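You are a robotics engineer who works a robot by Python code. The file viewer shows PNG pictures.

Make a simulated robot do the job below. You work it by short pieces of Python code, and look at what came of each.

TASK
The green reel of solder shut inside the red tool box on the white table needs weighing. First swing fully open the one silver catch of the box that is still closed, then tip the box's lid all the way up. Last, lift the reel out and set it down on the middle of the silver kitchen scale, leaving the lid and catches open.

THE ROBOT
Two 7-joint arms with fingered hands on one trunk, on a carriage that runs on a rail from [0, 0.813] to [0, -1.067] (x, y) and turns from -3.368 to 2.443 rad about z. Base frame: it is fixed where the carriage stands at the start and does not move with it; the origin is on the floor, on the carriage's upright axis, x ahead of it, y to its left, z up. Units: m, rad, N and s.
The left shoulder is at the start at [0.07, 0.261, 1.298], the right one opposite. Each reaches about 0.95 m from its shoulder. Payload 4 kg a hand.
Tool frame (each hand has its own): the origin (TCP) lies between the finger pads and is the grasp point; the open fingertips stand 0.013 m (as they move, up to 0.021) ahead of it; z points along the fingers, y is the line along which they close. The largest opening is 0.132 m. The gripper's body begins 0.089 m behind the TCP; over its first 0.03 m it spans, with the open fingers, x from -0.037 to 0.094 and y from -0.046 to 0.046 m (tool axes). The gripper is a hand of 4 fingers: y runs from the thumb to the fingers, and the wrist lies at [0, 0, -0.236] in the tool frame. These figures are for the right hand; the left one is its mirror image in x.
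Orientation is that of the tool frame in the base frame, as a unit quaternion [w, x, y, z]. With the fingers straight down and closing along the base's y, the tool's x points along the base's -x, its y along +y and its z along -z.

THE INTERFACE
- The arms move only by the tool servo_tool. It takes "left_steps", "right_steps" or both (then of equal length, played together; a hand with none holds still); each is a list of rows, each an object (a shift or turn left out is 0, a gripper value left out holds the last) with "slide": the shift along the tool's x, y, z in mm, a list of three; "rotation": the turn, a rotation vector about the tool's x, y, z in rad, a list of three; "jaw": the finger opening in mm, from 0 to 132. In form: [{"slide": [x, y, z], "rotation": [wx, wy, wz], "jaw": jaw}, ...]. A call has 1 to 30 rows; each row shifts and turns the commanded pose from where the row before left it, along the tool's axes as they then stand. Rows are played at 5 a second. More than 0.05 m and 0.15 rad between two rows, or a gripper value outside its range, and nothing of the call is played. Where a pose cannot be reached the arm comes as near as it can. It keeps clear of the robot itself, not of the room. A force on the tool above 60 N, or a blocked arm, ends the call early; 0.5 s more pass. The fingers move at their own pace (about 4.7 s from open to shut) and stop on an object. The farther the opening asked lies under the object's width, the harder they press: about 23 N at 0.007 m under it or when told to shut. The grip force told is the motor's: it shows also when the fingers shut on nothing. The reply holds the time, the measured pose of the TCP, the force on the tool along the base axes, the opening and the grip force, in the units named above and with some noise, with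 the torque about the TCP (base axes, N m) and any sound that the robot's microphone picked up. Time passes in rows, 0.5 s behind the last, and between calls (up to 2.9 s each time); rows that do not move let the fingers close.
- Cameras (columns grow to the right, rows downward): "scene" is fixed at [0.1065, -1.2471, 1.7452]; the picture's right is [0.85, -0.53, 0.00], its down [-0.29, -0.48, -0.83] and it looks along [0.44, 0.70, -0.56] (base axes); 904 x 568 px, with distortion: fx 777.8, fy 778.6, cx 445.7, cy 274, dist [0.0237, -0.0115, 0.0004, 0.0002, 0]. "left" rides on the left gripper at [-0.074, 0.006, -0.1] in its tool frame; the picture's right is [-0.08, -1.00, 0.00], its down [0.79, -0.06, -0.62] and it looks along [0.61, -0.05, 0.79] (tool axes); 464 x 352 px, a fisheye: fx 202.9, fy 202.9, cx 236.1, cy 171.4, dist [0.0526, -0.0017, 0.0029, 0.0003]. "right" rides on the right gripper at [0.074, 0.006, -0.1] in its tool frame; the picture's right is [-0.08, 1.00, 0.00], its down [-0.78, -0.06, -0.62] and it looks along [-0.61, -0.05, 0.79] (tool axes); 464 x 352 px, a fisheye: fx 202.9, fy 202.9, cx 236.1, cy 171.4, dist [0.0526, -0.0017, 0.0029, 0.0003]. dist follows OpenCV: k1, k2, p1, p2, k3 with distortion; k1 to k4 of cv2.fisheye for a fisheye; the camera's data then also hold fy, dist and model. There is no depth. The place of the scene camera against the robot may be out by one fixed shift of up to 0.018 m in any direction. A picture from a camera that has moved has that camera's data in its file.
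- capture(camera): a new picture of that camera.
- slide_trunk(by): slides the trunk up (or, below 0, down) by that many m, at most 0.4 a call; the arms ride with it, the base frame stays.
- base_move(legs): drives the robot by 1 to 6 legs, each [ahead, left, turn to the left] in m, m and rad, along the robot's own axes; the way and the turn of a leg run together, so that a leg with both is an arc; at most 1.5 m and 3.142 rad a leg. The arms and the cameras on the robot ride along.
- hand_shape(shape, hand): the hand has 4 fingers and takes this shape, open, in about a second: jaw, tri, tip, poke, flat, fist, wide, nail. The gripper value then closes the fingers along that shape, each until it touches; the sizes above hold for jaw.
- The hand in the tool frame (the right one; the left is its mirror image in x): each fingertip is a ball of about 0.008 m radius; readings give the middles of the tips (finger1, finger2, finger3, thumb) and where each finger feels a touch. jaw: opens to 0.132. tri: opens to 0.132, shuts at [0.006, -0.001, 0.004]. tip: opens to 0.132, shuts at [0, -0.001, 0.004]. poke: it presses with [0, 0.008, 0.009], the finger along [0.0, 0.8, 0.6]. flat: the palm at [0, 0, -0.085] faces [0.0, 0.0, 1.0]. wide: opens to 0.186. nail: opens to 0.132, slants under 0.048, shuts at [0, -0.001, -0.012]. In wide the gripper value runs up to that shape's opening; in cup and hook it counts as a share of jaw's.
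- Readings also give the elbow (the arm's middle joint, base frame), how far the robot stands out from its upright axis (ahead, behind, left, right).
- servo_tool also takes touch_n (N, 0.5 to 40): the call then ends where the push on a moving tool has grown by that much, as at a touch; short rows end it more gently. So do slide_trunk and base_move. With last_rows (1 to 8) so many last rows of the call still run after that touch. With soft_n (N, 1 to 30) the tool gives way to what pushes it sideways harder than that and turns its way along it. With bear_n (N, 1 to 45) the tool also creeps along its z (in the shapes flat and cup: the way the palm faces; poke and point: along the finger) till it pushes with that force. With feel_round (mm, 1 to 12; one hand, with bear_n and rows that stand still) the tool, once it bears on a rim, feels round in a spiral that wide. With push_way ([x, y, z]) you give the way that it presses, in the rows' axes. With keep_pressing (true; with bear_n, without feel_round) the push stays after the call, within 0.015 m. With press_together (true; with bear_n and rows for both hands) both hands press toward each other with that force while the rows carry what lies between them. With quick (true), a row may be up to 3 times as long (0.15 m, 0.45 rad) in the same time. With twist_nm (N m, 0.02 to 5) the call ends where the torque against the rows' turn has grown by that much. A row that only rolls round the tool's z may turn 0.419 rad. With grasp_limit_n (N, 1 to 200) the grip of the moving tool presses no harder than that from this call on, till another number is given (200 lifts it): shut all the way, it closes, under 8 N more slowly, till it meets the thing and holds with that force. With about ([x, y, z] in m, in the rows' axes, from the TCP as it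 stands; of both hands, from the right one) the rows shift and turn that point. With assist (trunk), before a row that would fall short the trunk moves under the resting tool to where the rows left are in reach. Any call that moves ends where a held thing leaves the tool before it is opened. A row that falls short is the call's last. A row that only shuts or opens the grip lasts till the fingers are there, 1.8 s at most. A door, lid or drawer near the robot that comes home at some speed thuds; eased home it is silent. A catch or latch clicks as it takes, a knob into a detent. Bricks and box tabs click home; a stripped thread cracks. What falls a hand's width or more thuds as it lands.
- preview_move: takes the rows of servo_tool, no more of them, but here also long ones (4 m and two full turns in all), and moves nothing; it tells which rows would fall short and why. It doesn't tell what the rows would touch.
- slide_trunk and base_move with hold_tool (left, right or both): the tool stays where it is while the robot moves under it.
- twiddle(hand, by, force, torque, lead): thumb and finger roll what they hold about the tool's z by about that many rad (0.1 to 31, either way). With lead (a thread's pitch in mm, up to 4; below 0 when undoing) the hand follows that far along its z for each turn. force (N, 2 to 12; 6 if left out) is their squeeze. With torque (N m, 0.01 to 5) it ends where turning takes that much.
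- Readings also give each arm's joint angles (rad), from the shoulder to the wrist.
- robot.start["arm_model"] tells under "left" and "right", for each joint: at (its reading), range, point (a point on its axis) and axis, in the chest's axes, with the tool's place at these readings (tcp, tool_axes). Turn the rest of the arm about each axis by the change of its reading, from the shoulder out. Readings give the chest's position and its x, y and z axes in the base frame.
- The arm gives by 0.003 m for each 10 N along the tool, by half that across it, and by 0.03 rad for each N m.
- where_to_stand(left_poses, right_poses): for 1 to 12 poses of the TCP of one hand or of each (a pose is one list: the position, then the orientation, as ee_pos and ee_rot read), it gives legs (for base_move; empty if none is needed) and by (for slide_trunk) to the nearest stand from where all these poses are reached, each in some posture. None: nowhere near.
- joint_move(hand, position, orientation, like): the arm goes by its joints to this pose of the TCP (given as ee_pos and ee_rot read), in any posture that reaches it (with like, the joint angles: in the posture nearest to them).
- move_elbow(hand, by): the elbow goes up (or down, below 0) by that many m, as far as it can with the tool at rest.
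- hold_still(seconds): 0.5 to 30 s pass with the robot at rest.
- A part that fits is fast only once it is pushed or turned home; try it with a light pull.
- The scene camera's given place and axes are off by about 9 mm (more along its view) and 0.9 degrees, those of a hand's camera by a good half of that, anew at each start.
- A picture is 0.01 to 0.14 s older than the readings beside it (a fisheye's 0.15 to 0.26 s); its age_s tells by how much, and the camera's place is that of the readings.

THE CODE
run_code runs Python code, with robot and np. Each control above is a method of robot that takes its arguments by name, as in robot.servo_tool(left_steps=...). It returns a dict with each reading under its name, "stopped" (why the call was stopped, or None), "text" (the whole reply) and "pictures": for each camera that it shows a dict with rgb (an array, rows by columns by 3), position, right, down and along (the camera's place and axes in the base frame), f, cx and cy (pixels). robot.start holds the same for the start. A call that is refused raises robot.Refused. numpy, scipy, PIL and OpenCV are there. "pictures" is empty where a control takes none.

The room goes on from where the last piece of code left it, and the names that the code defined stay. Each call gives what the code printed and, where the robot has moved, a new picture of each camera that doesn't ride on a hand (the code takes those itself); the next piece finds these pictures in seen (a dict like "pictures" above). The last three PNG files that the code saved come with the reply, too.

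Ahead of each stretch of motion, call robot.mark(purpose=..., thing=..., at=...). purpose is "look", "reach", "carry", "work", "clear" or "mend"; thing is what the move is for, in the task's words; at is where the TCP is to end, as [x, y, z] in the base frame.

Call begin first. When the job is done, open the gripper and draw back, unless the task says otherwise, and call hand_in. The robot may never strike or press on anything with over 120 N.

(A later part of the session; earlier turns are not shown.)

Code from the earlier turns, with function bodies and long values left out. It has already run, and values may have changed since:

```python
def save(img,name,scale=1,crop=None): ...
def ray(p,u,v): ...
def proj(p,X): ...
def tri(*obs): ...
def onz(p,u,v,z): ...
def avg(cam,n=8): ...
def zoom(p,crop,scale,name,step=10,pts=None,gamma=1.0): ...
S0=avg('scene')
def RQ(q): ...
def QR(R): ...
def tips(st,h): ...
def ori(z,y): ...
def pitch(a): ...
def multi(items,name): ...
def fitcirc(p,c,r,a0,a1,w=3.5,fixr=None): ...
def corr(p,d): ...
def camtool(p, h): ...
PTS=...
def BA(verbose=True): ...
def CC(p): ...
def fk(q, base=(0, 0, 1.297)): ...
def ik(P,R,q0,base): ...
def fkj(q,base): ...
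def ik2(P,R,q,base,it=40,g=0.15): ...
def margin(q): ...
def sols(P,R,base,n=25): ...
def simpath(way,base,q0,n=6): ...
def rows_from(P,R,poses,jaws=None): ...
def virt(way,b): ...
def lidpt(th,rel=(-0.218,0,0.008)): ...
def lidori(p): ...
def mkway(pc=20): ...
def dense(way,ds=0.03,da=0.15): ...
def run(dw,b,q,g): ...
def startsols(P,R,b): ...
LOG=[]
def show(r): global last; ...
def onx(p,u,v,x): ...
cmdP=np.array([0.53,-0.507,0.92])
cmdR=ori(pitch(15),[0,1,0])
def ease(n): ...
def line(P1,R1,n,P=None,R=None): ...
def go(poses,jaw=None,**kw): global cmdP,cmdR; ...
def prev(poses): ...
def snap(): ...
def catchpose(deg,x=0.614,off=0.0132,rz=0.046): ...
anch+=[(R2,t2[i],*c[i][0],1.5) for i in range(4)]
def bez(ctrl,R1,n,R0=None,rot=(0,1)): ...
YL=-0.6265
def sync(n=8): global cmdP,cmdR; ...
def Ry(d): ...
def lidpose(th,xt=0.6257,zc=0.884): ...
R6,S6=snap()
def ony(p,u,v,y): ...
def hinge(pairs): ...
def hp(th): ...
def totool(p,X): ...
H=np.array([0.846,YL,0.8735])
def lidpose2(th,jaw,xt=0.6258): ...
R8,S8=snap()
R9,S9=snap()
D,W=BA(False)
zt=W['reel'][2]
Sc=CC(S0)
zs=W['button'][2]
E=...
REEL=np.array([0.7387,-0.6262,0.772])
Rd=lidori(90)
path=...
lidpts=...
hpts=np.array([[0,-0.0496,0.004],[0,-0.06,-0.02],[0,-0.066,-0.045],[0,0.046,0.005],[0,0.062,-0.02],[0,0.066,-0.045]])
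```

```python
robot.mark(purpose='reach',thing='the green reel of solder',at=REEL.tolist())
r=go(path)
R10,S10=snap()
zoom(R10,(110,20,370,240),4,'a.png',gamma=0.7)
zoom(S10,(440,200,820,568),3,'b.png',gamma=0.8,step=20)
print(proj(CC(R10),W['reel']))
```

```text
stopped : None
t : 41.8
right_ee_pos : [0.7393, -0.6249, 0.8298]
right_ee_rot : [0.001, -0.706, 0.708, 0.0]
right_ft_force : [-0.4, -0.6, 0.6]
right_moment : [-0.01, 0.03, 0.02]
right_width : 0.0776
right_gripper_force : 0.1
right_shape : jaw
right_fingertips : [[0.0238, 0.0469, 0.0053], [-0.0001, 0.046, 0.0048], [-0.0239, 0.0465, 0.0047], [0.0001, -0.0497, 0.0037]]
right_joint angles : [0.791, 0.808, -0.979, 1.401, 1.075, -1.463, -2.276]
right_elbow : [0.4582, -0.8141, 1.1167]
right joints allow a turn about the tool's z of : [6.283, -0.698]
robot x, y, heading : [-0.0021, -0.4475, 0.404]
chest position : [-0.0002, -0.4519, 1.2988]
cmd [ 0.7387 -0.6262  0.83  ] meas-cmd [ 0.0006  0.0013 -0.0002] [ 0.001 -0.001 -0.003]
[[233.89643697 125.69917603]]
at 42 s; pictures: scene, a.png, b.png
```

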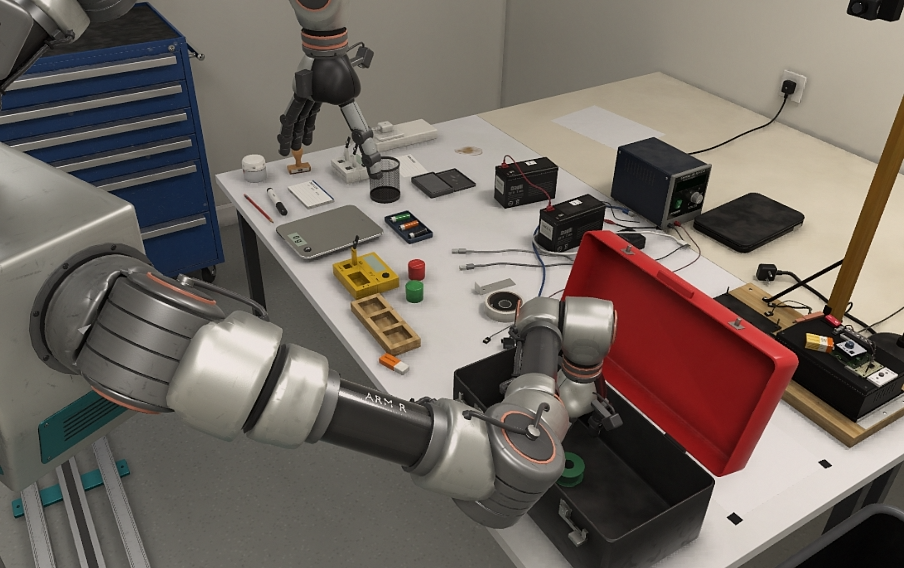

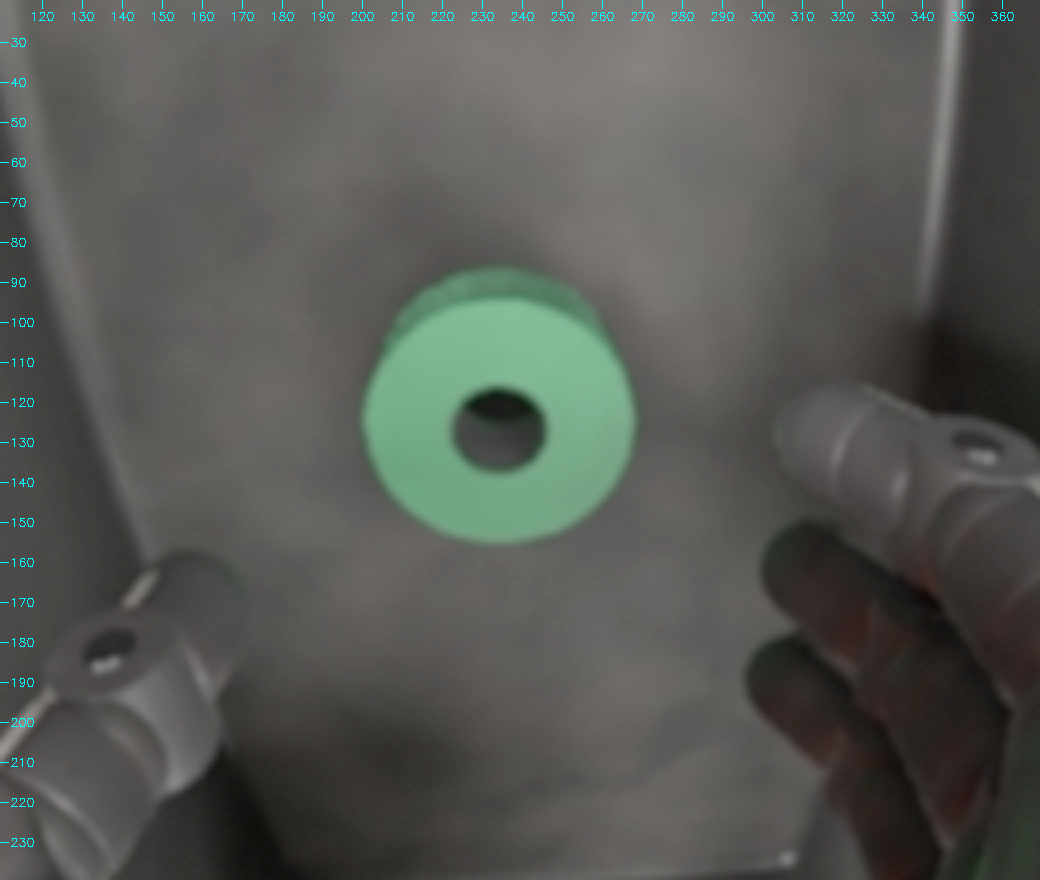

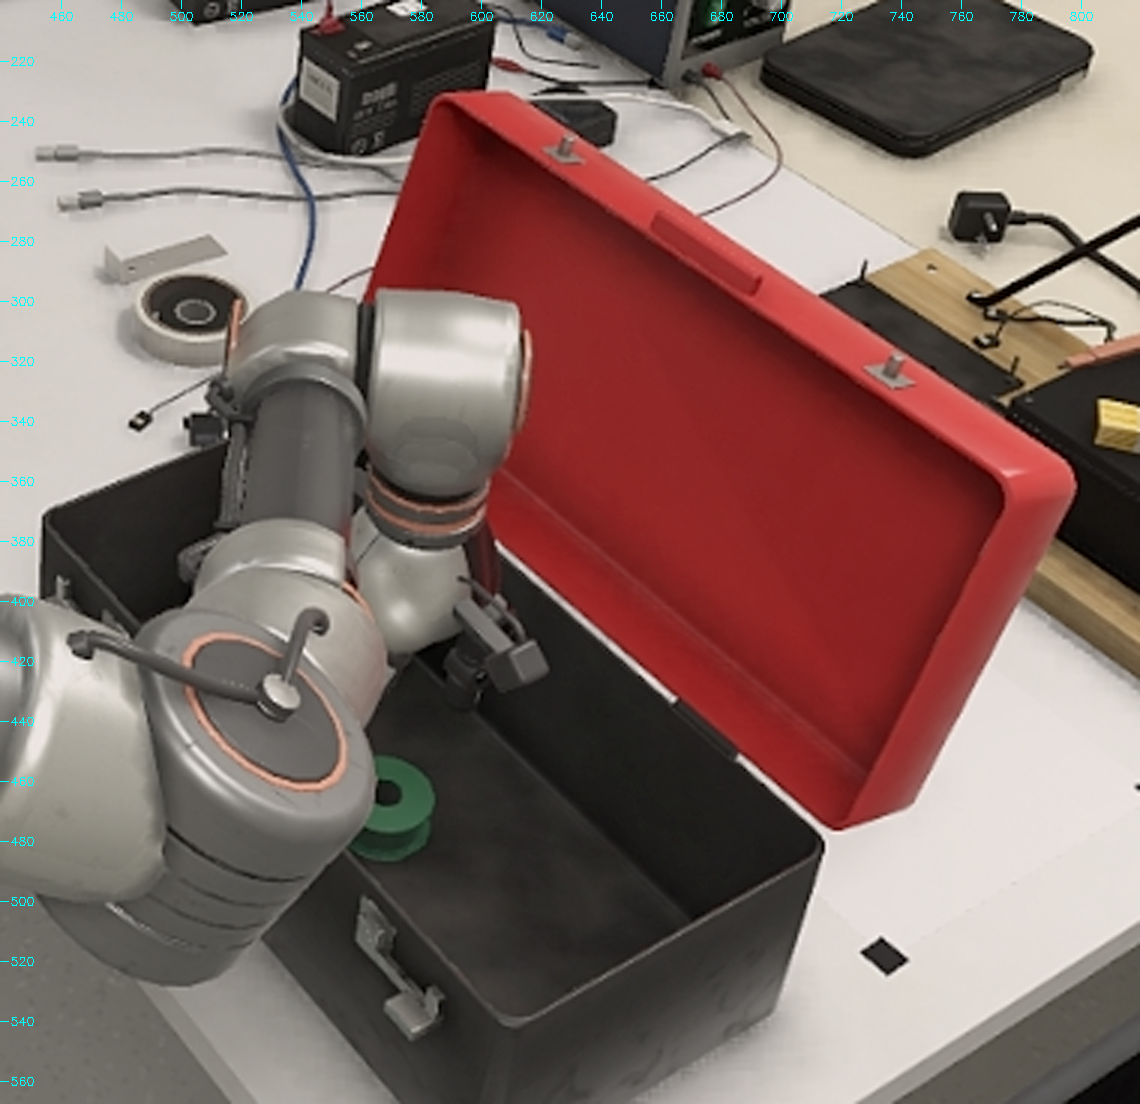

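```python
print(tri((CC(R10),234.2,127),(CC(R6),348.4,85.8),(CC(R8),356.5,77.7),(CC(R9),365.5,79.3),(CC(S0),567.7,463.7)))
G=np.array([0.7380,-0.6265,0.7725])
r=go(line(G,Rd,6),jaw=[78,75,72,72,72,72])
if not r['stopped'] and abs(r['right_ft_force'][2])<4:
    r=go([(G,Rd)]*3,jaw=30,grasp_limit_n=14)
R11,S11=snap()
zoom(R11,(110,60,370,260),4,'a.png',gamma=0.7)
```

```text
(array([ 0.7387, -0.626 ,  0.7768]), [0.0008, 0.0014, 0.0007, 0.001, 0.001])
stopped : None
t : 43.4
right_ee_pos : [0.738, -0.6252, 0.7722]
right_ee_rot : [0.001, -0.706, 0.708, 0.0]
right_ft_force : [-1.0, 0.0, -0.1]
right_moment : [-0.01, 0.02, -0.02]
right_width : 0.0711
right_gripper_force : 0.0
right_shape : jaw
right_fingertips : [[0.0232, 0.0441, 0.0047], [0.0, 0.0428, 0.0056], [-0.0238, 0.0442, 0.005], [-0.0003, -0.0454, 0.0042]]
right_joint angles : [0.754, 0.737, -1.011, 1.257, 1.038, -1.353, -2.33]
right_elbow : [0.4507, -0.7927, 1.0944]
right joints allow a turn about the tool's z of : [6.283, -0.698]
robot x, y, heading : [-0.0021, -0.4475, 0.404]
chest position : [-0.0003, -0.4519, 1.2988]
cmd [ 0.738  -0.6265  0.7725] meas-cmd [ 0.      0.0013 -0.0003] [ 0.001 -0.001 -0.003]
stopped : None
t : 45.2
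right_ee_pos : [0.7378, -0.6254, 0.7723]
right_ee_rot : [0.001, -0.706, 0.708, 0.0]
right_ft_force : [-0.8, 0.7, 0.0]
right_mean force : [-0.1, 0.15, -0.07]
right_moment : [-0.01, 0.0, 0.01]
right_width : 0.036
right_gripper_force : 13.3
right_shape : jaw
right_fingertips : [[0.023, 0.0213, 0.0048], [0.0002, 0.0298, 0.0057], [-0.0234, 0.0211, 0.0043], [0.0002, -0.0261, 0.0031]]
right_touch : [[0.0196, 0.0224, -0.0024], [0.0011, 0.0268, 0.0021], [-0.019, 0.0208, -0.004], [0.0017, -0.0216, -0.0046]]
right_joint angles : [0.754, 0.738, -1.011, 1.257, 1.038, -1.353, -2.33]
right_elbow : [0.4537, -0.7953, 1.0962]
right joints allow a turn about the tool's z of : [6.283, -0.698]
robot x, y, heading : [-0.0021, -0.4475, 0.404]
chest position : [-0.0003, -0.4519, 1.2988]
cmd [ 0.738  -0.6265  0.7725] meas-cmd [-0.0002  0.0011 -0.0002] [ 0.001 -0.001 -0.003]
at 45 s; pictures: scene, a.png
```

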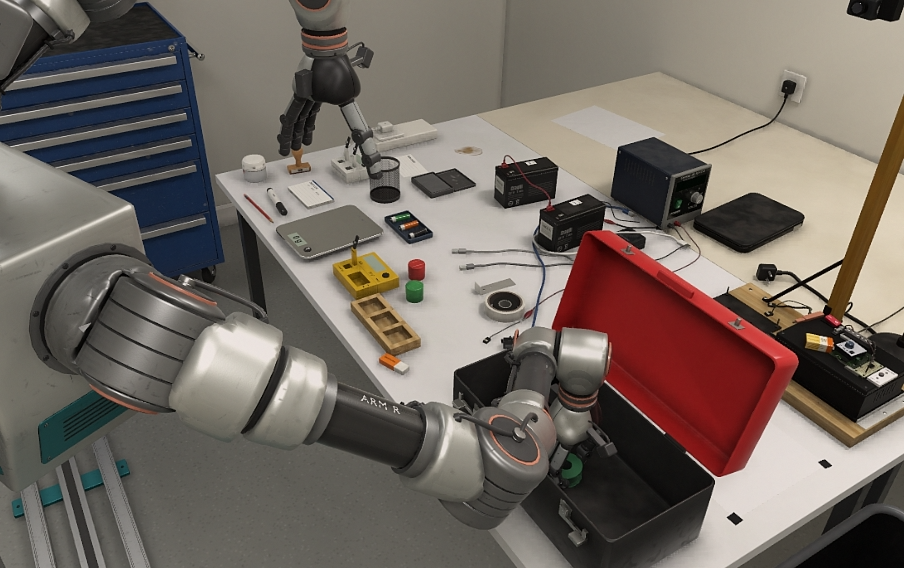

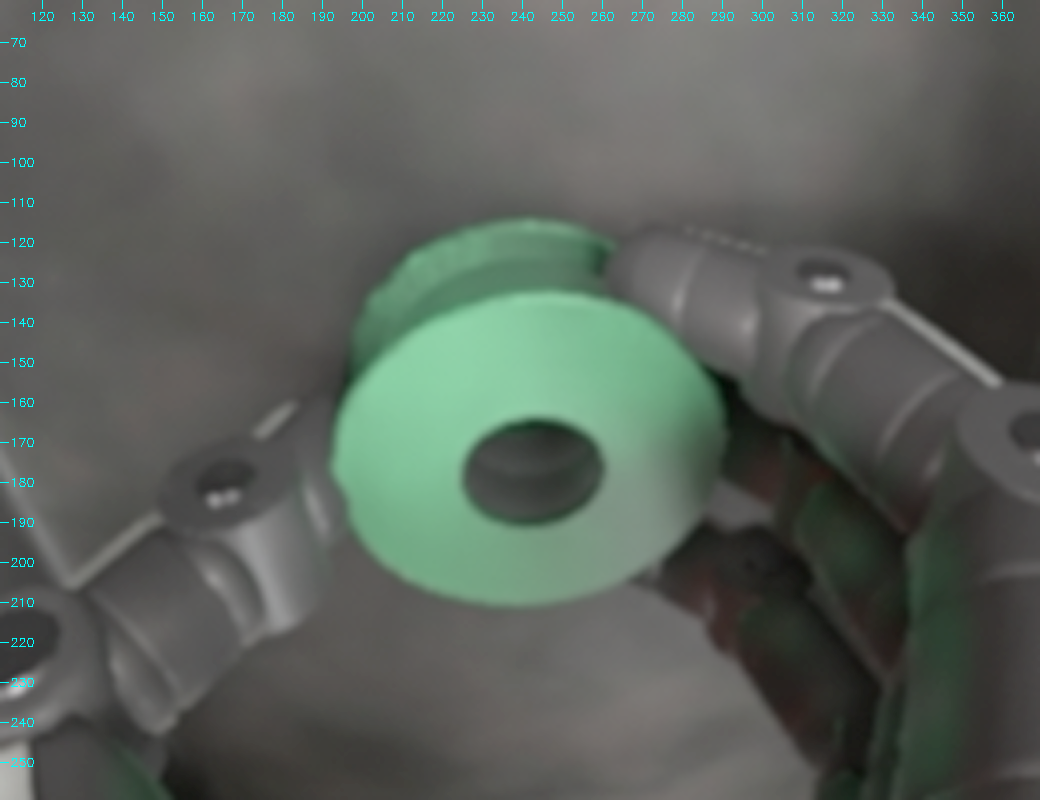

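```python
Sc=CC(S0)
print('cabinet wheels',onz(Sc,209,282,0),onz(Sc,49,329,0),'post top',ony(Sc,356.5,234.5,onz(Sc,354,264,0.779)[1]))
SC=np.array([0.718,0.262,0.787])
robot.mark(purpose='carry',thing='the green reel of solder, to the middle of the kitchen scale',at=SC.tolist())
r=go(line([0.732,-0.6265,0.96],Rd,10))
R12,S12=snap()
zoom(R12,(110,60,370,260),4,'a.png',gamma=0.7)
print(r['left_ee_pos'],r['left_elbow'],r['chest axes'])
```

```text
cabinet wheels [0.638  1.3216 0.    ] [0.0642 1.3215 0.    ] post top [0.70713942 0.0776     0.85322217]
stopped : None
t : 47.7
right_ee_pos : [0.7339, -0.6268, 0.959]
right_ee_rot : [0.001, -0.706, 0.708, -0.001]
right_ft_force : [0.1, -0.2, -1.6]
right_moment : [0.01, -0.04, -0.01]
right_width : 0.0362
right_gripper_force : 14.2
right_shape : jaw
right_fingertips : [[0.0233, 0.0221, 0.004], [0.0002, 0.0298, 0.0057], [-0.0234, 0.0211, 0.0043], [0.0002, -0.0261, 0.0031]]
right_touch : [[0.019, 0.0217, -0.0018], [0.0006, 0.027, 0.0019], [-0.0189, 0.0207, -0.0039], [0.0006, -0.0216, -0.0025]]
right_joint angles : [0.909, 0.913, -0.892, 1.628, 1.189, -1.709, -2.185]
right_elbow : [0.4688, -0.8425, 1.1621]
right joints allow a turn about the tool's z of : [5.411, -0.873]
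robot x, y, heading : [-0.0021, -0.4475, 0.404]
chest position : [-0.0003, -0.4519, 1.2987]
cmd [ 0.732  -0.6265  0.96  ] meas-cmd [ 0.0019 -0.0003 -0.001 ] [ 0.    -0.003 -0.003]
[0.4965, -0.3228, 1.2635] [0.2662, -0.079, 1.4847] [[0.9205, 0.3906, -0.0001], [-0.3906, 0.9205, 0.0], [0.0001, 0.0, 1.0]]
at 48 s; pictures: scene, a.png
```

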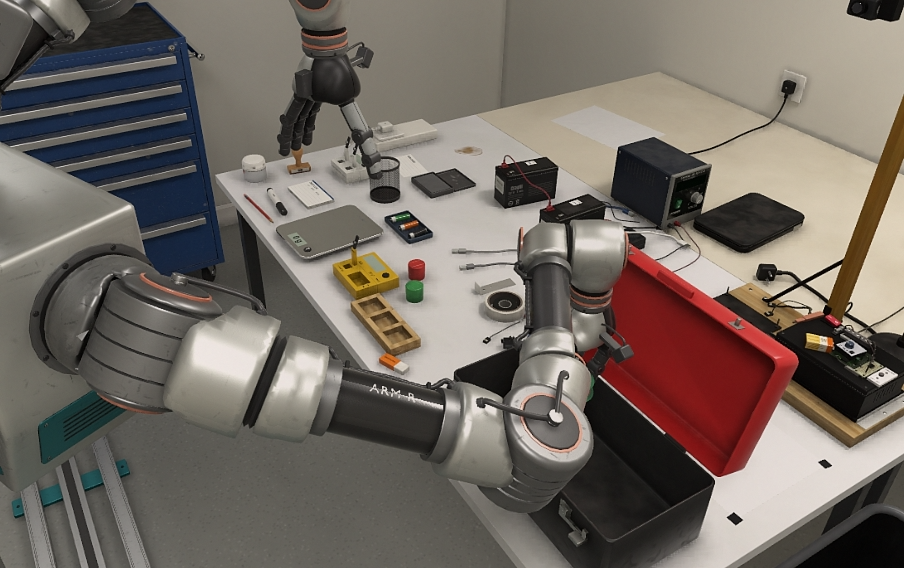

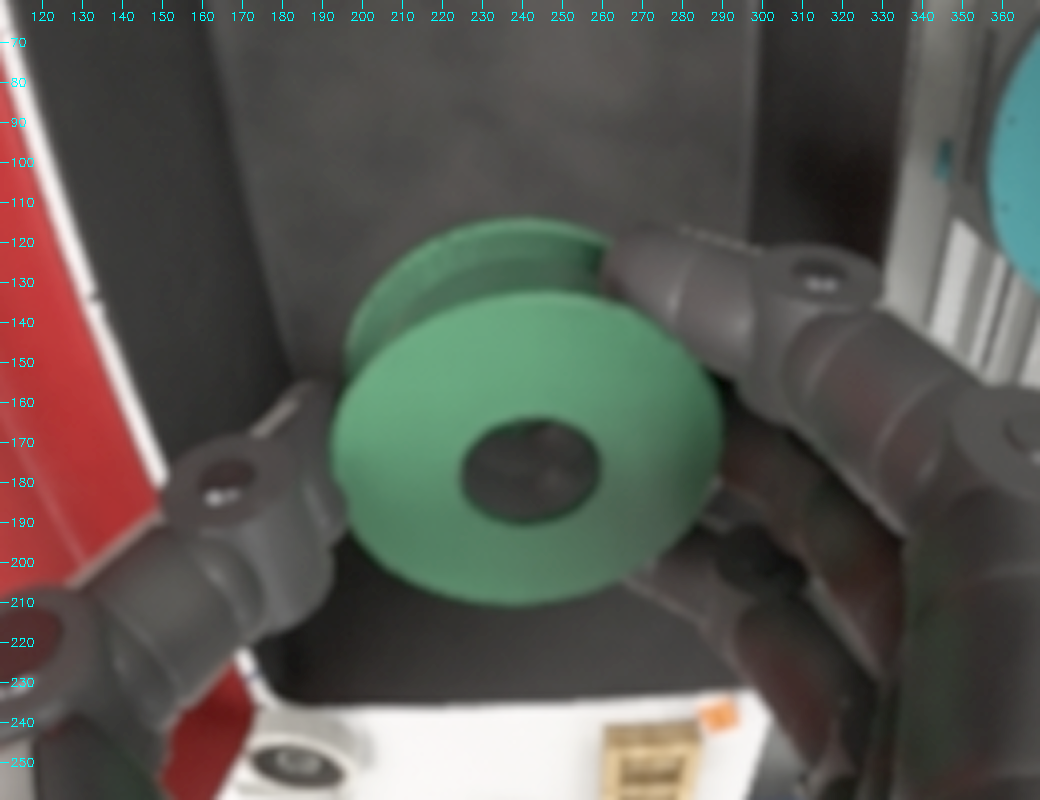

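```python
h=0.401; d=0.87
r=robot.base_move(legs=[[d*np.sin(h),d*np.cos(h),0]]); show(r)
sync()
R13,S13=snap()
zoom(R13,(70,0,400,260),3,'a.png',gamma=0.9,step=20)
zoom(S13,(250,100,450,300),5,'b.png',gamma=0.9,step=20)
```

```text
stopped : None
t : 52.1
right_ee_pos : [0.7308, 0.238, 0.9605]
right_ee_rot : [-0.001, -0.704, 0.71, 0.001]
right_ft_force : [0.9, -0.7, -1.3]
right_moment : [-0.03, -0.01, 0.01]
right_width : 0.0362
right_gripper_force : 13.7
right_shape : jaw
right_fingertips : [[0.023, 0.0212, 0.004], [-0.0003, 0.0305, 0.0052], [-0.023, 0.0203, 0.0042], [-0.0001, -0.0274, 0.0036]]
right_touch : [[0.0197, 0.0217, -0.0022], [0.0008, 0.0264, 0.0028], [-0.0186, 0.0196, -0.0037], [0.001, -0.023, -0.0036]]
right_joint angles : [0.909, 0.913, -0.892, 1.628, 1.19, -1.71, -2.185]
right_elbow : [0.4607, 0.0241, 1.1618]
robot x, y, heading : [0.0015, 0.4176, 0.393]
chest position : [-0.0, 0.4198, 1.2989]
sync [0.7316 0.2369 0.9603] d [-0.0004  0.8634  0.0003] [ 0.0003  0.0004 -0.0098] res 0.0008
at 52 s; pictures: scene, a.png, b.png
```

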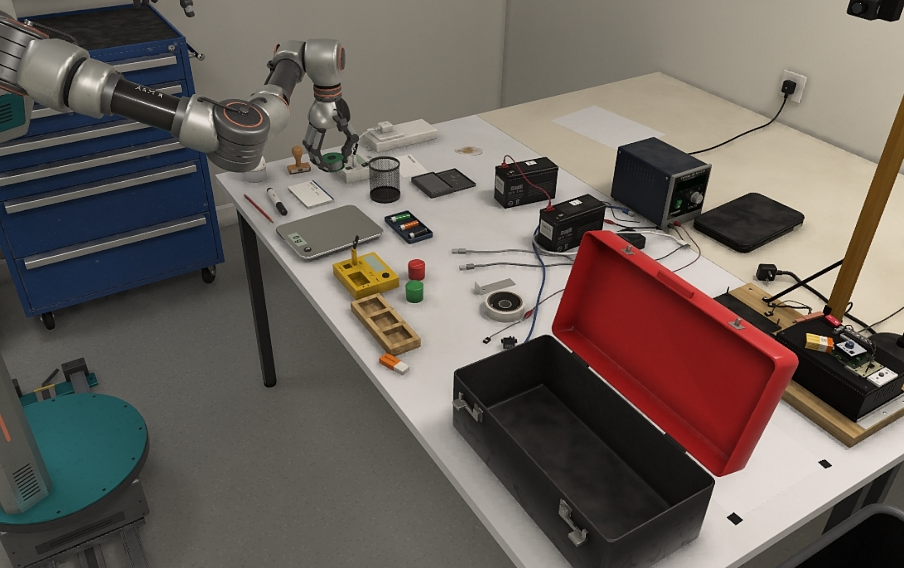

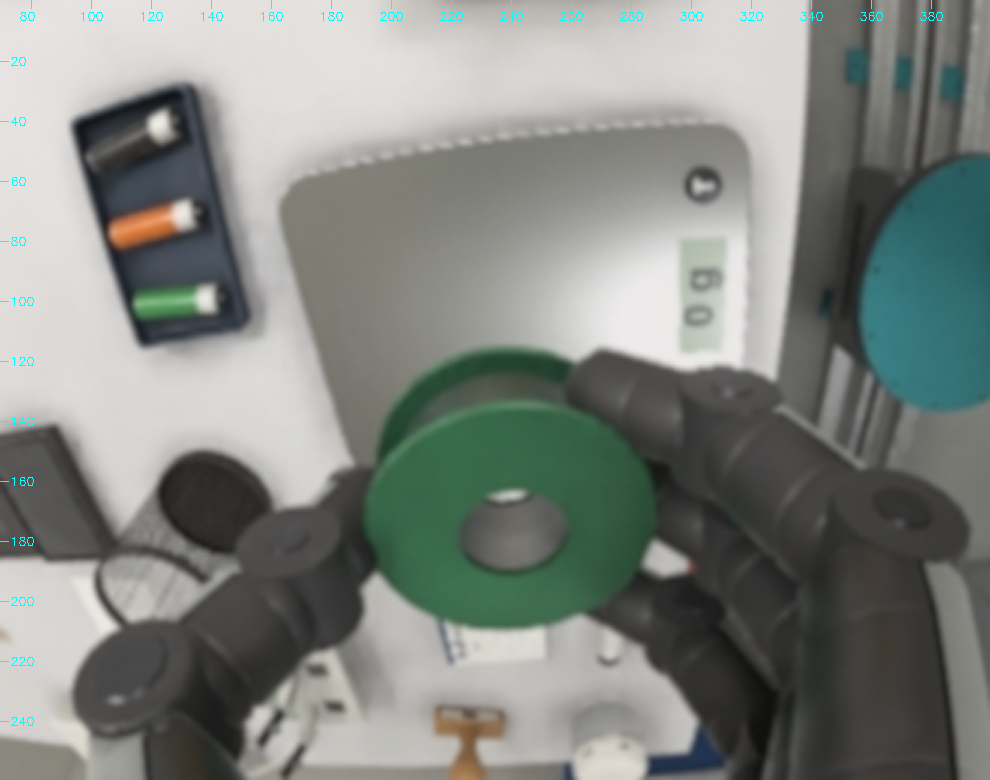

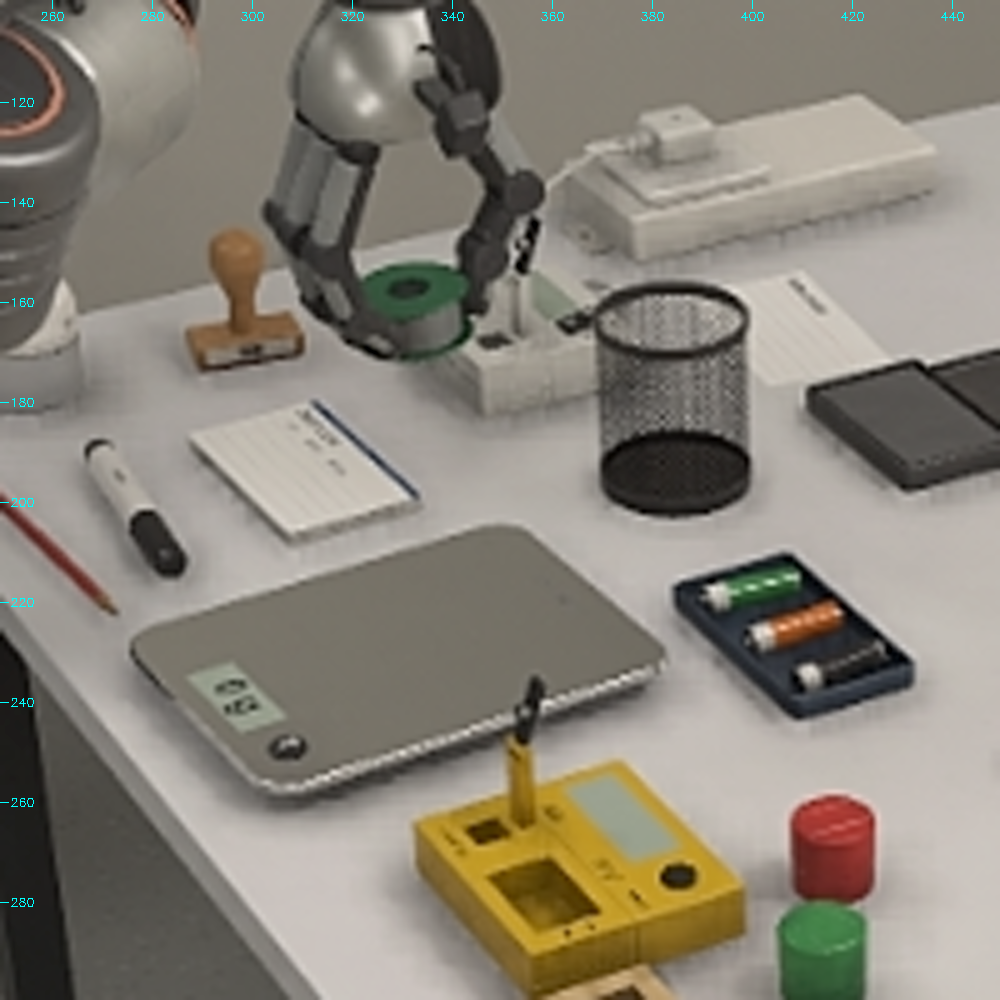

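```python
PTS['button'].append((R13,303.8,61)); PTS['disp'].append((R13,303.6,98.3))
hole=onz(CC(R13),240.5,176.5,last['right_ee_pos'][2]+0.0048); print('hole',hole,hole-np.array(last['right_ee_pos']))
anch.append((S0,hole,331.3,157,0.6))
D,W=BA(False); print(D)
for n in['button','disp','reel','boxb']: print(n,W[n].round(4),[(proj(CC(p),W[n])[0]-[u,v]).round(1).tolist() for p,u,v in PTS[n]])
print(proj(CC(S0),hole))
zs=(W['button'][2]+W['disp'][2])/2
for k,v in E.items(): print(k,[onz(CC(S0),a,b,zs) for a,b in v])
for k,v in {'near':[(180,55.5),(240,44),(300,39.5)],'back':[(164,80),(185,152)],'front':[(319.3,60),(318,115)]}.items(): print(k,[onz(CC(R13),a,b,zs) for a,b in v])
```

```text
hole [0.7276 0.2395 0.9653] [-0.0032  0.0015  0.0048]
{'scene': array([ 0.00192717,  0.00428243, -0.01501733, -0.00717637,  0.00418821, -0.01408488]), 'right': array([-0.00003866, -0.00344969,  0.00666603, -0.00454716,  0.00317838, -0.00485475]), 'left': array([-0.00039457, -0.00193956, -0.00660478, -0.00725117,  0.00921234, -0.00357309])}
button [0.6346 0.207  0.7667] [[-0.4, 0.1], [-0.5, 0.1], [-0.0, 0.2], [-0.2, -0.3]]
disp [0.6321 0.2624 0.766 ] [[-0.4, -0.4], [-0.5, 0.3], [-0.3, -0.4], [-0.4, -0.4]]
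reel [ 0.7386 -0.6266  0.7764] [[-0.0, 0.8], [0.6, 0.0], [-0.7, 0.2], [-0.3, 0.2]]
boxb [ 0.6392 -0.4329  0.7505] [[0.3, -0.2], [-0.2, 0.2], [-0.2, -0.5]]
[[331.13618794 157.25377376]]
far(+y) [array([0.6391, 0.3497, 0.7664]), array([0.7767, 0.3564, 0.7664])]
back [array([0.8248, 0.3108, 0.7664]), array([0.8279, 0.2179, 0.7664])]
near(-y) [array([0.6416, 0.1733, 0.7664]), array([0.7944, 0.1845, 0.7664])]
front [array([0.6041, 0.2941, 0.7664]), array([0.6092, 0.202 , 0.7664])]
near [array([0.8016, 0.1875, 0.7664]), array([0.7202, 0.1819, 0.7664]), array([0.6402, 0.1779, 0.7664])]
back [array([0.8315, 0.218 , 0.7664]), array([0.8261, 0.3429, 0.7664])]
front [array([0.6114, 0.2055, 0.7664]), array([0.6056, 0.2907, 0.7664])]
at 52 s; pictures: none, as the robot has not moved
```

```python
T=np.array([0.723,0.2645,0.785])
robot.mark(purpose='carry',thing='the green reel of solder, onto the middle of the kitchen scale',at=T.tolist())
Rp=cmdR
r=go(bez([[T[0],T[1],0.9],[T[0],T[1],0.85],[T[0],T[1],0.795]],Rp,10))
if not r['stopped']:
    r=go([(np.array([T[0],T[1],z]),Rp) for z in(0.792,0.7895,0.7875,0.786,0.785,0.784,0.783,0.782,0.781,0.780)],touch_n=2.0)
R14,S14=snap()
zoom(R14,(40,0,440,300),3,'a.png',gamma=0.9,step=20)
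zoom(S14,(260,150,410,280),7,'b.png',gamma=0.9,step=20)
```

```text
stopped : None
t : 54.6
right_ee_pos : [0.7217, 0.2638, 0.7943]
right_ee_rot : [-0.002, -0.705, 0.71, 0.001]
right_ft_force : [-0.5, 0.1, -1.6]
right_moment : [0.01, 0.0, -0.04]
right_width : 0.0364
right_gripper_force : 14.3
right_shape : jaw
right_fingertips : [[0.023, 0.0212, 0.004], [-0.0003, 0.0305, 0.0052], [-0.0224, 0.021, 0.0025], [-0.0001, -0.0274, 0.0036]]
right_touch : [[0.0199, 0.0209, -0.0021], [0.0014, 0.0258, 0.003], [-0.019, 0.0197, -0.0053], [0.0013, -0.0226, -0.0033]]
right_joint angles : [0.749, 0.749, -1.002, 1.382, 1.023, -1.419, -2.234]
right_elbow : [0.4504, 0.0673, 1.0992]
right joints allow a turn about the tool's z of : [6.283, -0.873]
robot x, y, heading : [0.0015, 0.4172, 0.393]
chest position : [0.0015, 0.4175, 1.2979]
cmd [0.723  0.2645 0.795 ] meas-cmd [-0.0013 -0.0007 -0.0007] [-0.002  0.004  0.003]
stopped : stopped in row 6 (right hand): the force on the tool changed by as much as was asked; the commanded pose now lies on the row's line, as far along as the tool got
t : 56.2
right_ee_pos : [0.7219, 0.265, 0.7856]
right_ee_rot : [-0.001, -0.705, 0.71, 0.002]
right_ft_force : [-0.5, 1.0, 0.1]
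right_moment : [0.02, 0.05, 0.01]
right_width : 0.0364
right_gripper_force : 13.9
right_shape : jaw
right_fingertips : [[0.023, 0.0212, 0.004], [-0.0001, 0.0288, 0.0054], [-0.0229, 0.0189, 0.0027], [-0.0001, -0.0274, 0.0036]]
right_touch : [[0.0188, 0.0204, -0.0014], [0.0011, 0.0244, 0.0043], [-0.02, 0.0198, -0.0045], [0.0006, -0.023, -0.0048]]
right_joint angles : [0.745, 0.737, -1.007, 1.354, 1.018, -1.401, -2.244]
right_elbow : [0.4503, 0.0677, 1.0926]
right joints allow a turn about the tool's z of : [6.283, -0.873]
robot x, y, heading : [0.0015, 0.4172, 0.393]
chest position : [0.0012, 0.4175, 1.2978]
stopped in row 6 (right hand) : the force on the tool changed by as much as was asked; the commanded pose now lies on the row's line, as far along as the tool got
cmd [0.7219 0.265  0.7856] meas-cmd [0. 0. 0.] [0. 0. 0.]
at 56 s; pictures: scene, a.png, b.png
```

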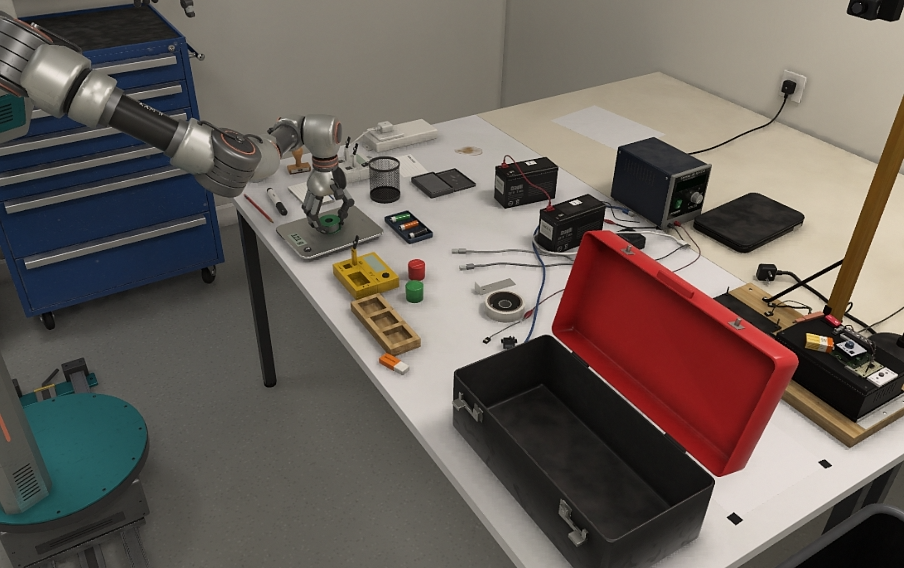

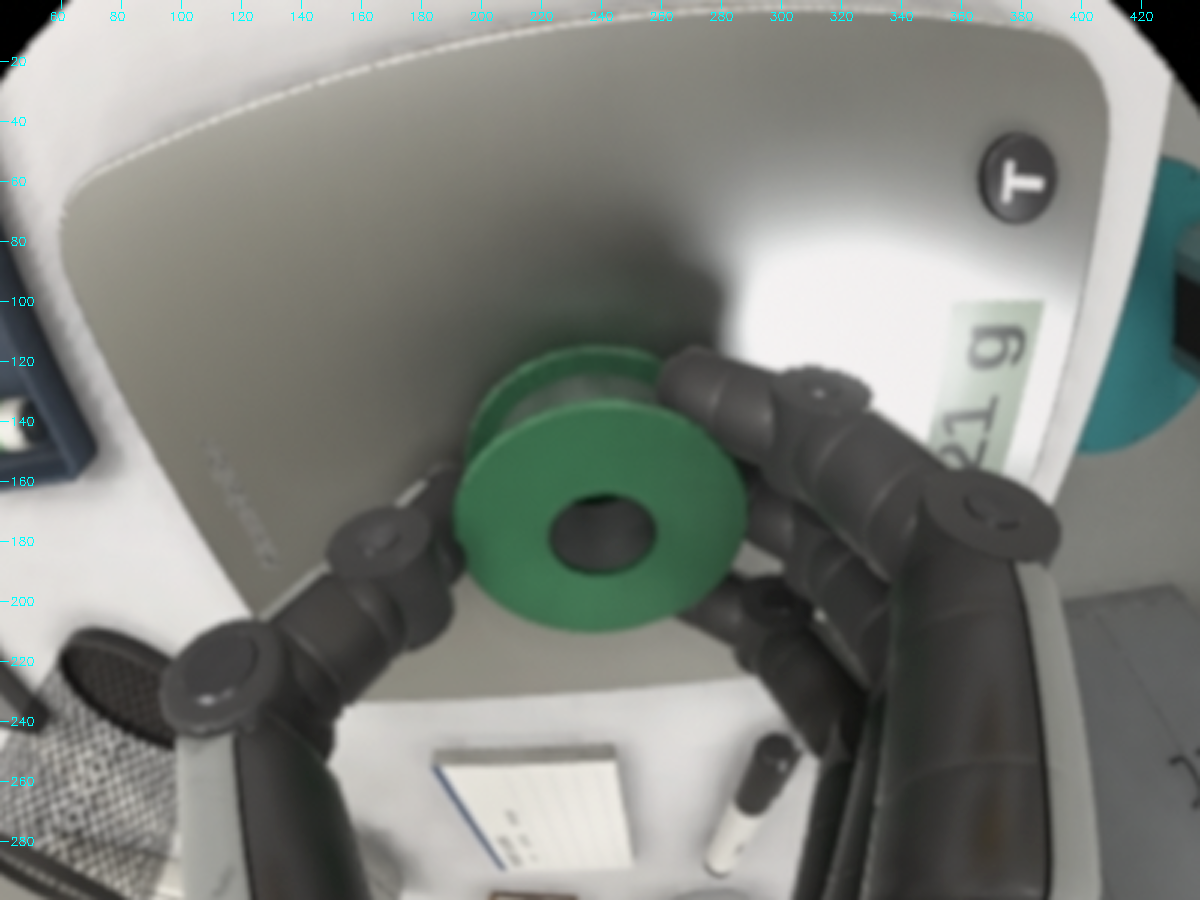

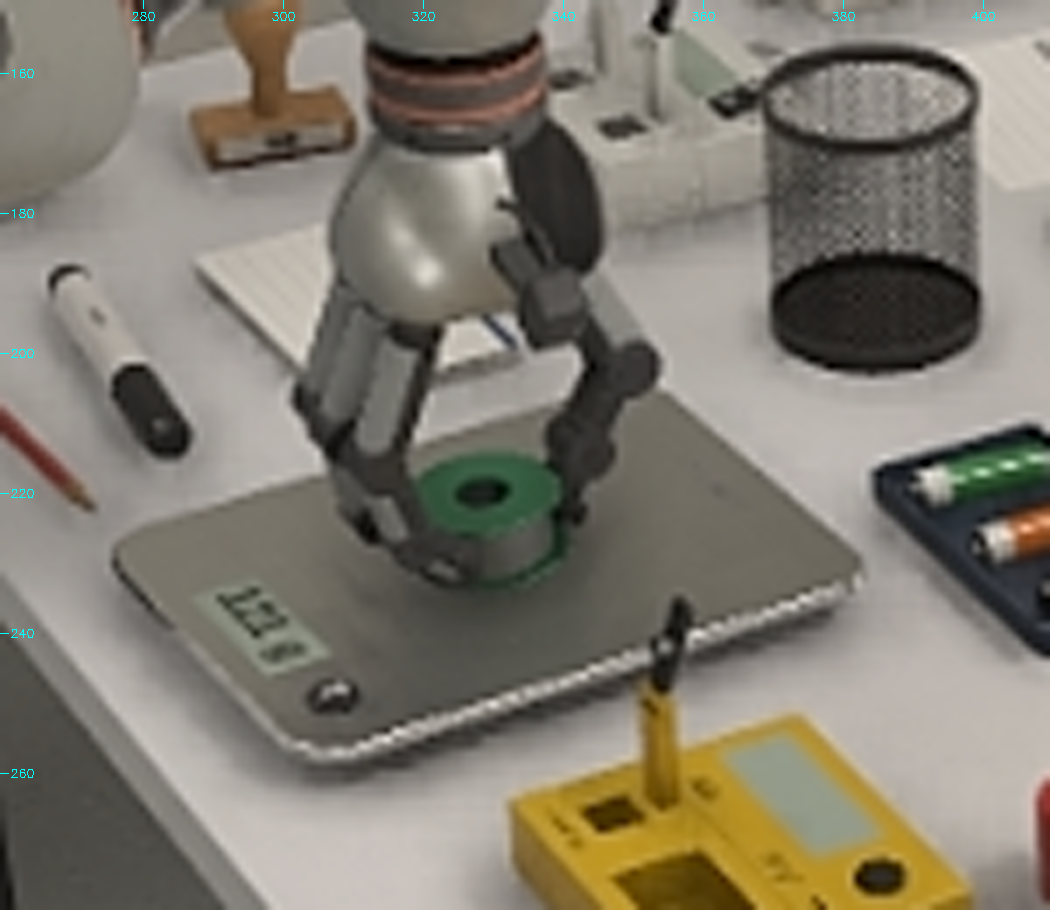

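```python
sync()
END=np.array([0.66,0.265,1.0])
robot.mark(purpose='clear',thing='the green reel of solder on the kitchen scale',at=END.tolist())
r=go([(cmdP,cmdR)],jaw=80)
ft=np.array(r['right_fingertips'])
if not r['stopped'] and ft[:3,1].min()>0.042 and ft[3,1]<-0.042:
    r=go(bez([[cmdP[0],cmdP[1],0.87],[cmdP[0],cmdP[1],0.93],END],cmdR,11))
R15,S15=snap()
zoom(R15,(40,0,400,260),3,'a.png',gamma=0.9,step=20)
zoom(S15,(260,170,410,280),7,'b.png',gamma=0.9,step=20)
zoom(S15,(430,220,820,568),3,'c.png',gamma=0.8,step=20)
```

```text
sync [0.7226 0.2646 0.7862] d [ 0.0007 -0.0004  0.0006] [-0.0008 -0.004  -0.0025] res 0.0007
stopped : None
t : 57.9
right_ee_pos : [0.7219, 0.2648, 0.7856]
right_ee_rot : [0.0, -0.704, 0.71, 0.001]
right_ft_force : [0.1, -0.6, 0.4]
right_mean force : [0.07, -0.04, -0.11]
right_moment : [0.03, 0.0, -0.01]
right_width : 0.0796
right_gripper_force : 0.0
right_shape : jaw
right_fingertips : [[0.0229, 0.0478, 0.006], [-0.0004, 0.0485, 0.0067], [-0.0236, 0.0468, 0.0051], [-0.0001, -0.0487, 0.0039]]
right_joint angles : [0.745, 0.737, -1.007, 1.356, 1.016, -1.4, -2.244]
right_elbow : [0.4503, 0.0677, 1.0926]
right joints allow a turn about the tool's z of : [6.283, -0.873]
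robot x, y, heading : [0.0015, 0.4172, 0.393]
chest position : [0.0012, 0.4175, 1.2979]
cmd [0.7226 0.2646 0.7862] meas-cmd [-0.0007  0.0002 -0.0006] [0.001 0.001 0.001]
stopped : None
t : 60.5
right_ee_pos : [0.6608, 0.2654, 0.9988]
right_ee_rot : [0.0, -0.704, 0.71, 0.0]
right_ft_force : [-0.4, 0.1, 0.2]
right_moment : [0.01, -0.01, -0.01]
right_width : 0.081
right_gripper_force : 0.0
right_shape : jaw
right_fingertips : [[0.023, 0.0472, 0.0048], [-0.0004, 0.0485, 0.0067], [-0.0221, 0.0483, 0.0053], [-0.0001, -0.0487, 0.0039]]
right_joint angles : [0.866, 0.981, -0.838, 1.95, 1.262, -1.806, -1.948]
right_elbow : [0.4484, -0.0001, 1.1664]
right joints allow a turn about the tool's z of : [4.887, -1.047]
robot x, y, heading : [0.0015, 0.4172, 0.393]
chest position : [-0.0013, 0.4163, 1.2982]
cmd [0.66  0.265 1.   ] meas-cmd [ 0.0008  0.0004 -0.0012] [-0.001 -0.     0.001]
at 61 s; pictures: scene, a.png, b.png, c.png
```

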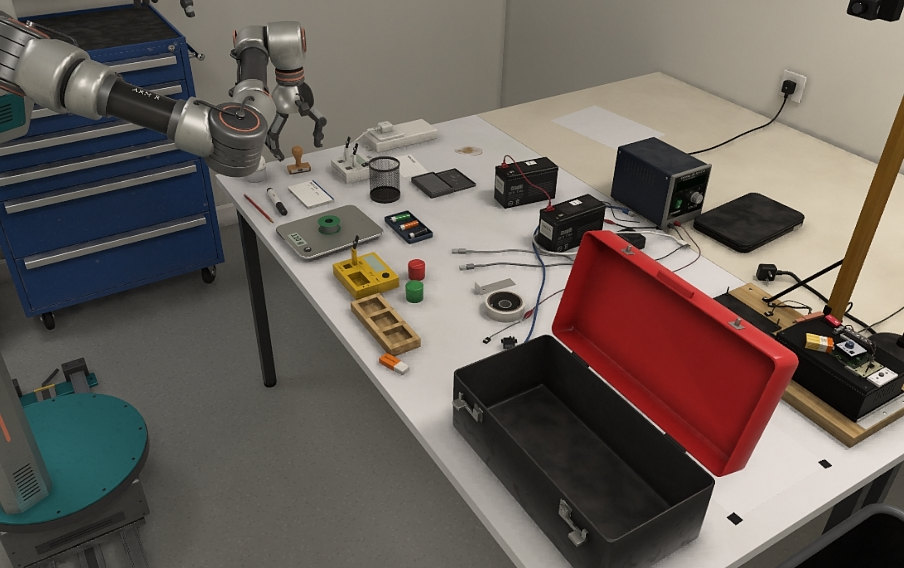

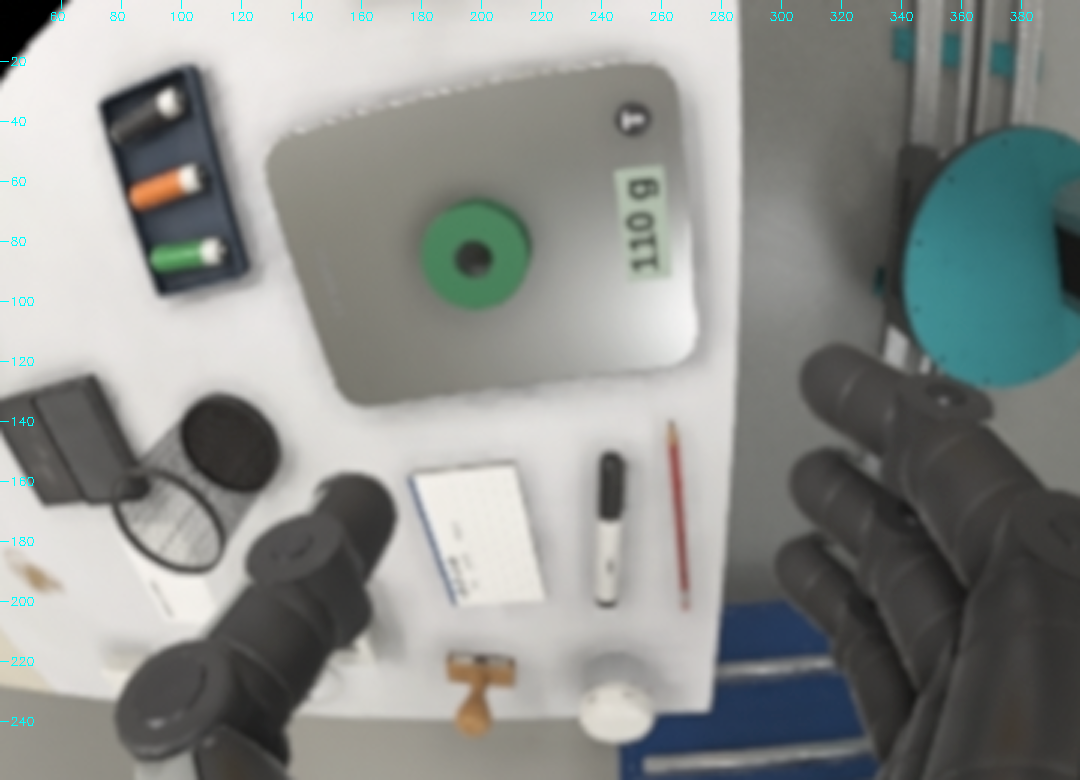

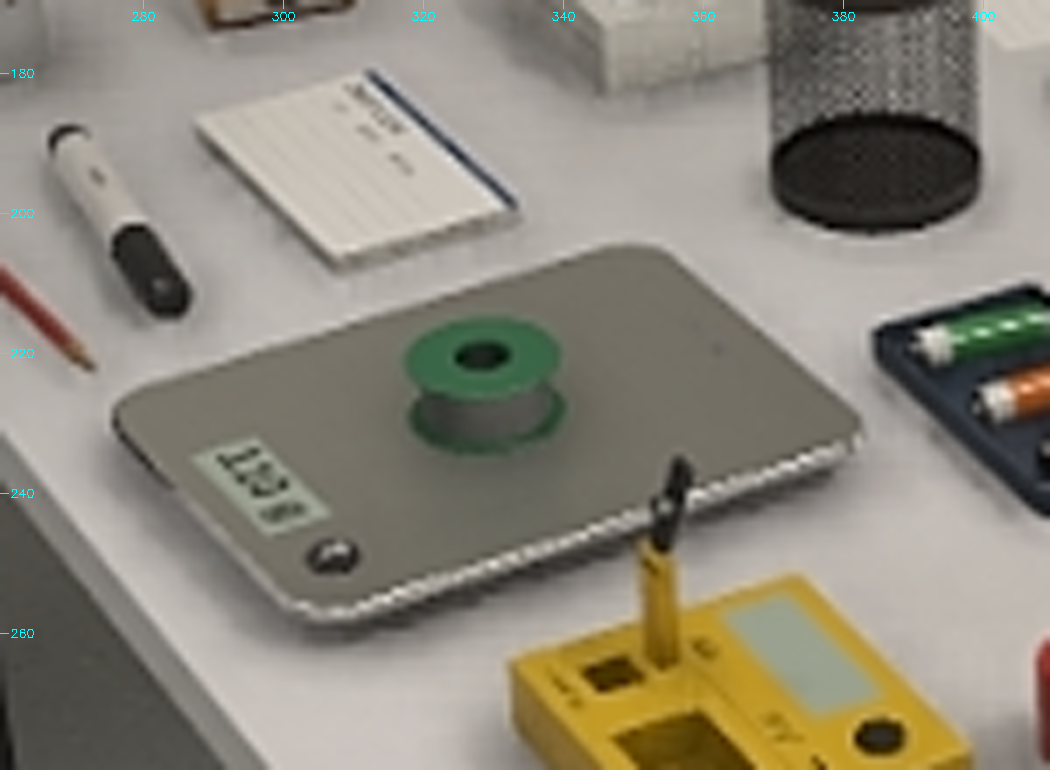

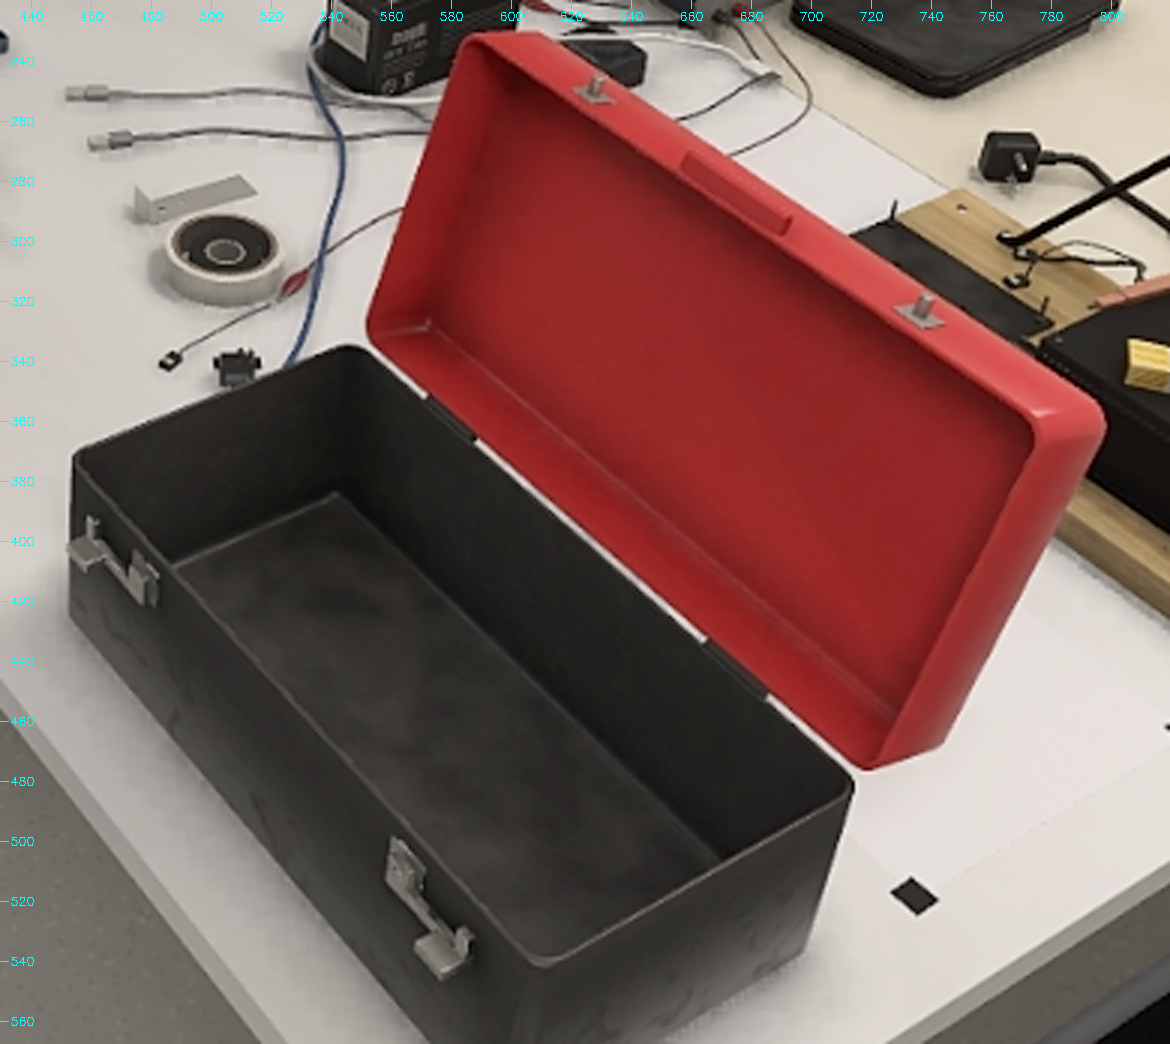

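```python
c=CC(R15); z=0.7665
cor=np.array([onz(c,u,v,z) for u,v in[(130.5,47.5),(262.5,23),(269.5,119),(154.5,133)]])
reel=onz(c,197.3,85.5,0.7905); print('plate middle',cor.mean(0).round(4),'reel',reel,'off',np.linalg.norm((cor.mean(0)-reel)[:2]).round(4))
a=ony(CC(S0),561.7,493.7,-0.7382)-H; b=ony(CC(S0),738.3,318.7,-0.7382)-H
print('lid angle',np.degrees(np.arctan2(b[2],-b[0])-np.arctan2(a[2],-a[0])).round(1))
print([ (k,v) for r in LOG for k,v in r.items() if 'sound' in k or 'hear' in k])
save(np.clip(np.abs(S15['rgb'].astype(int)-S0['rgb'].astype(int))*3,0,255).astype(np.uint8),'diff.png')
```

```text
plate middle [0.715  0.2636 0.7665] reel [0.717  0.2637 0.7905] off 0.002
lid angle 103.9
[]
at 61 s; pictures: diff.png
```

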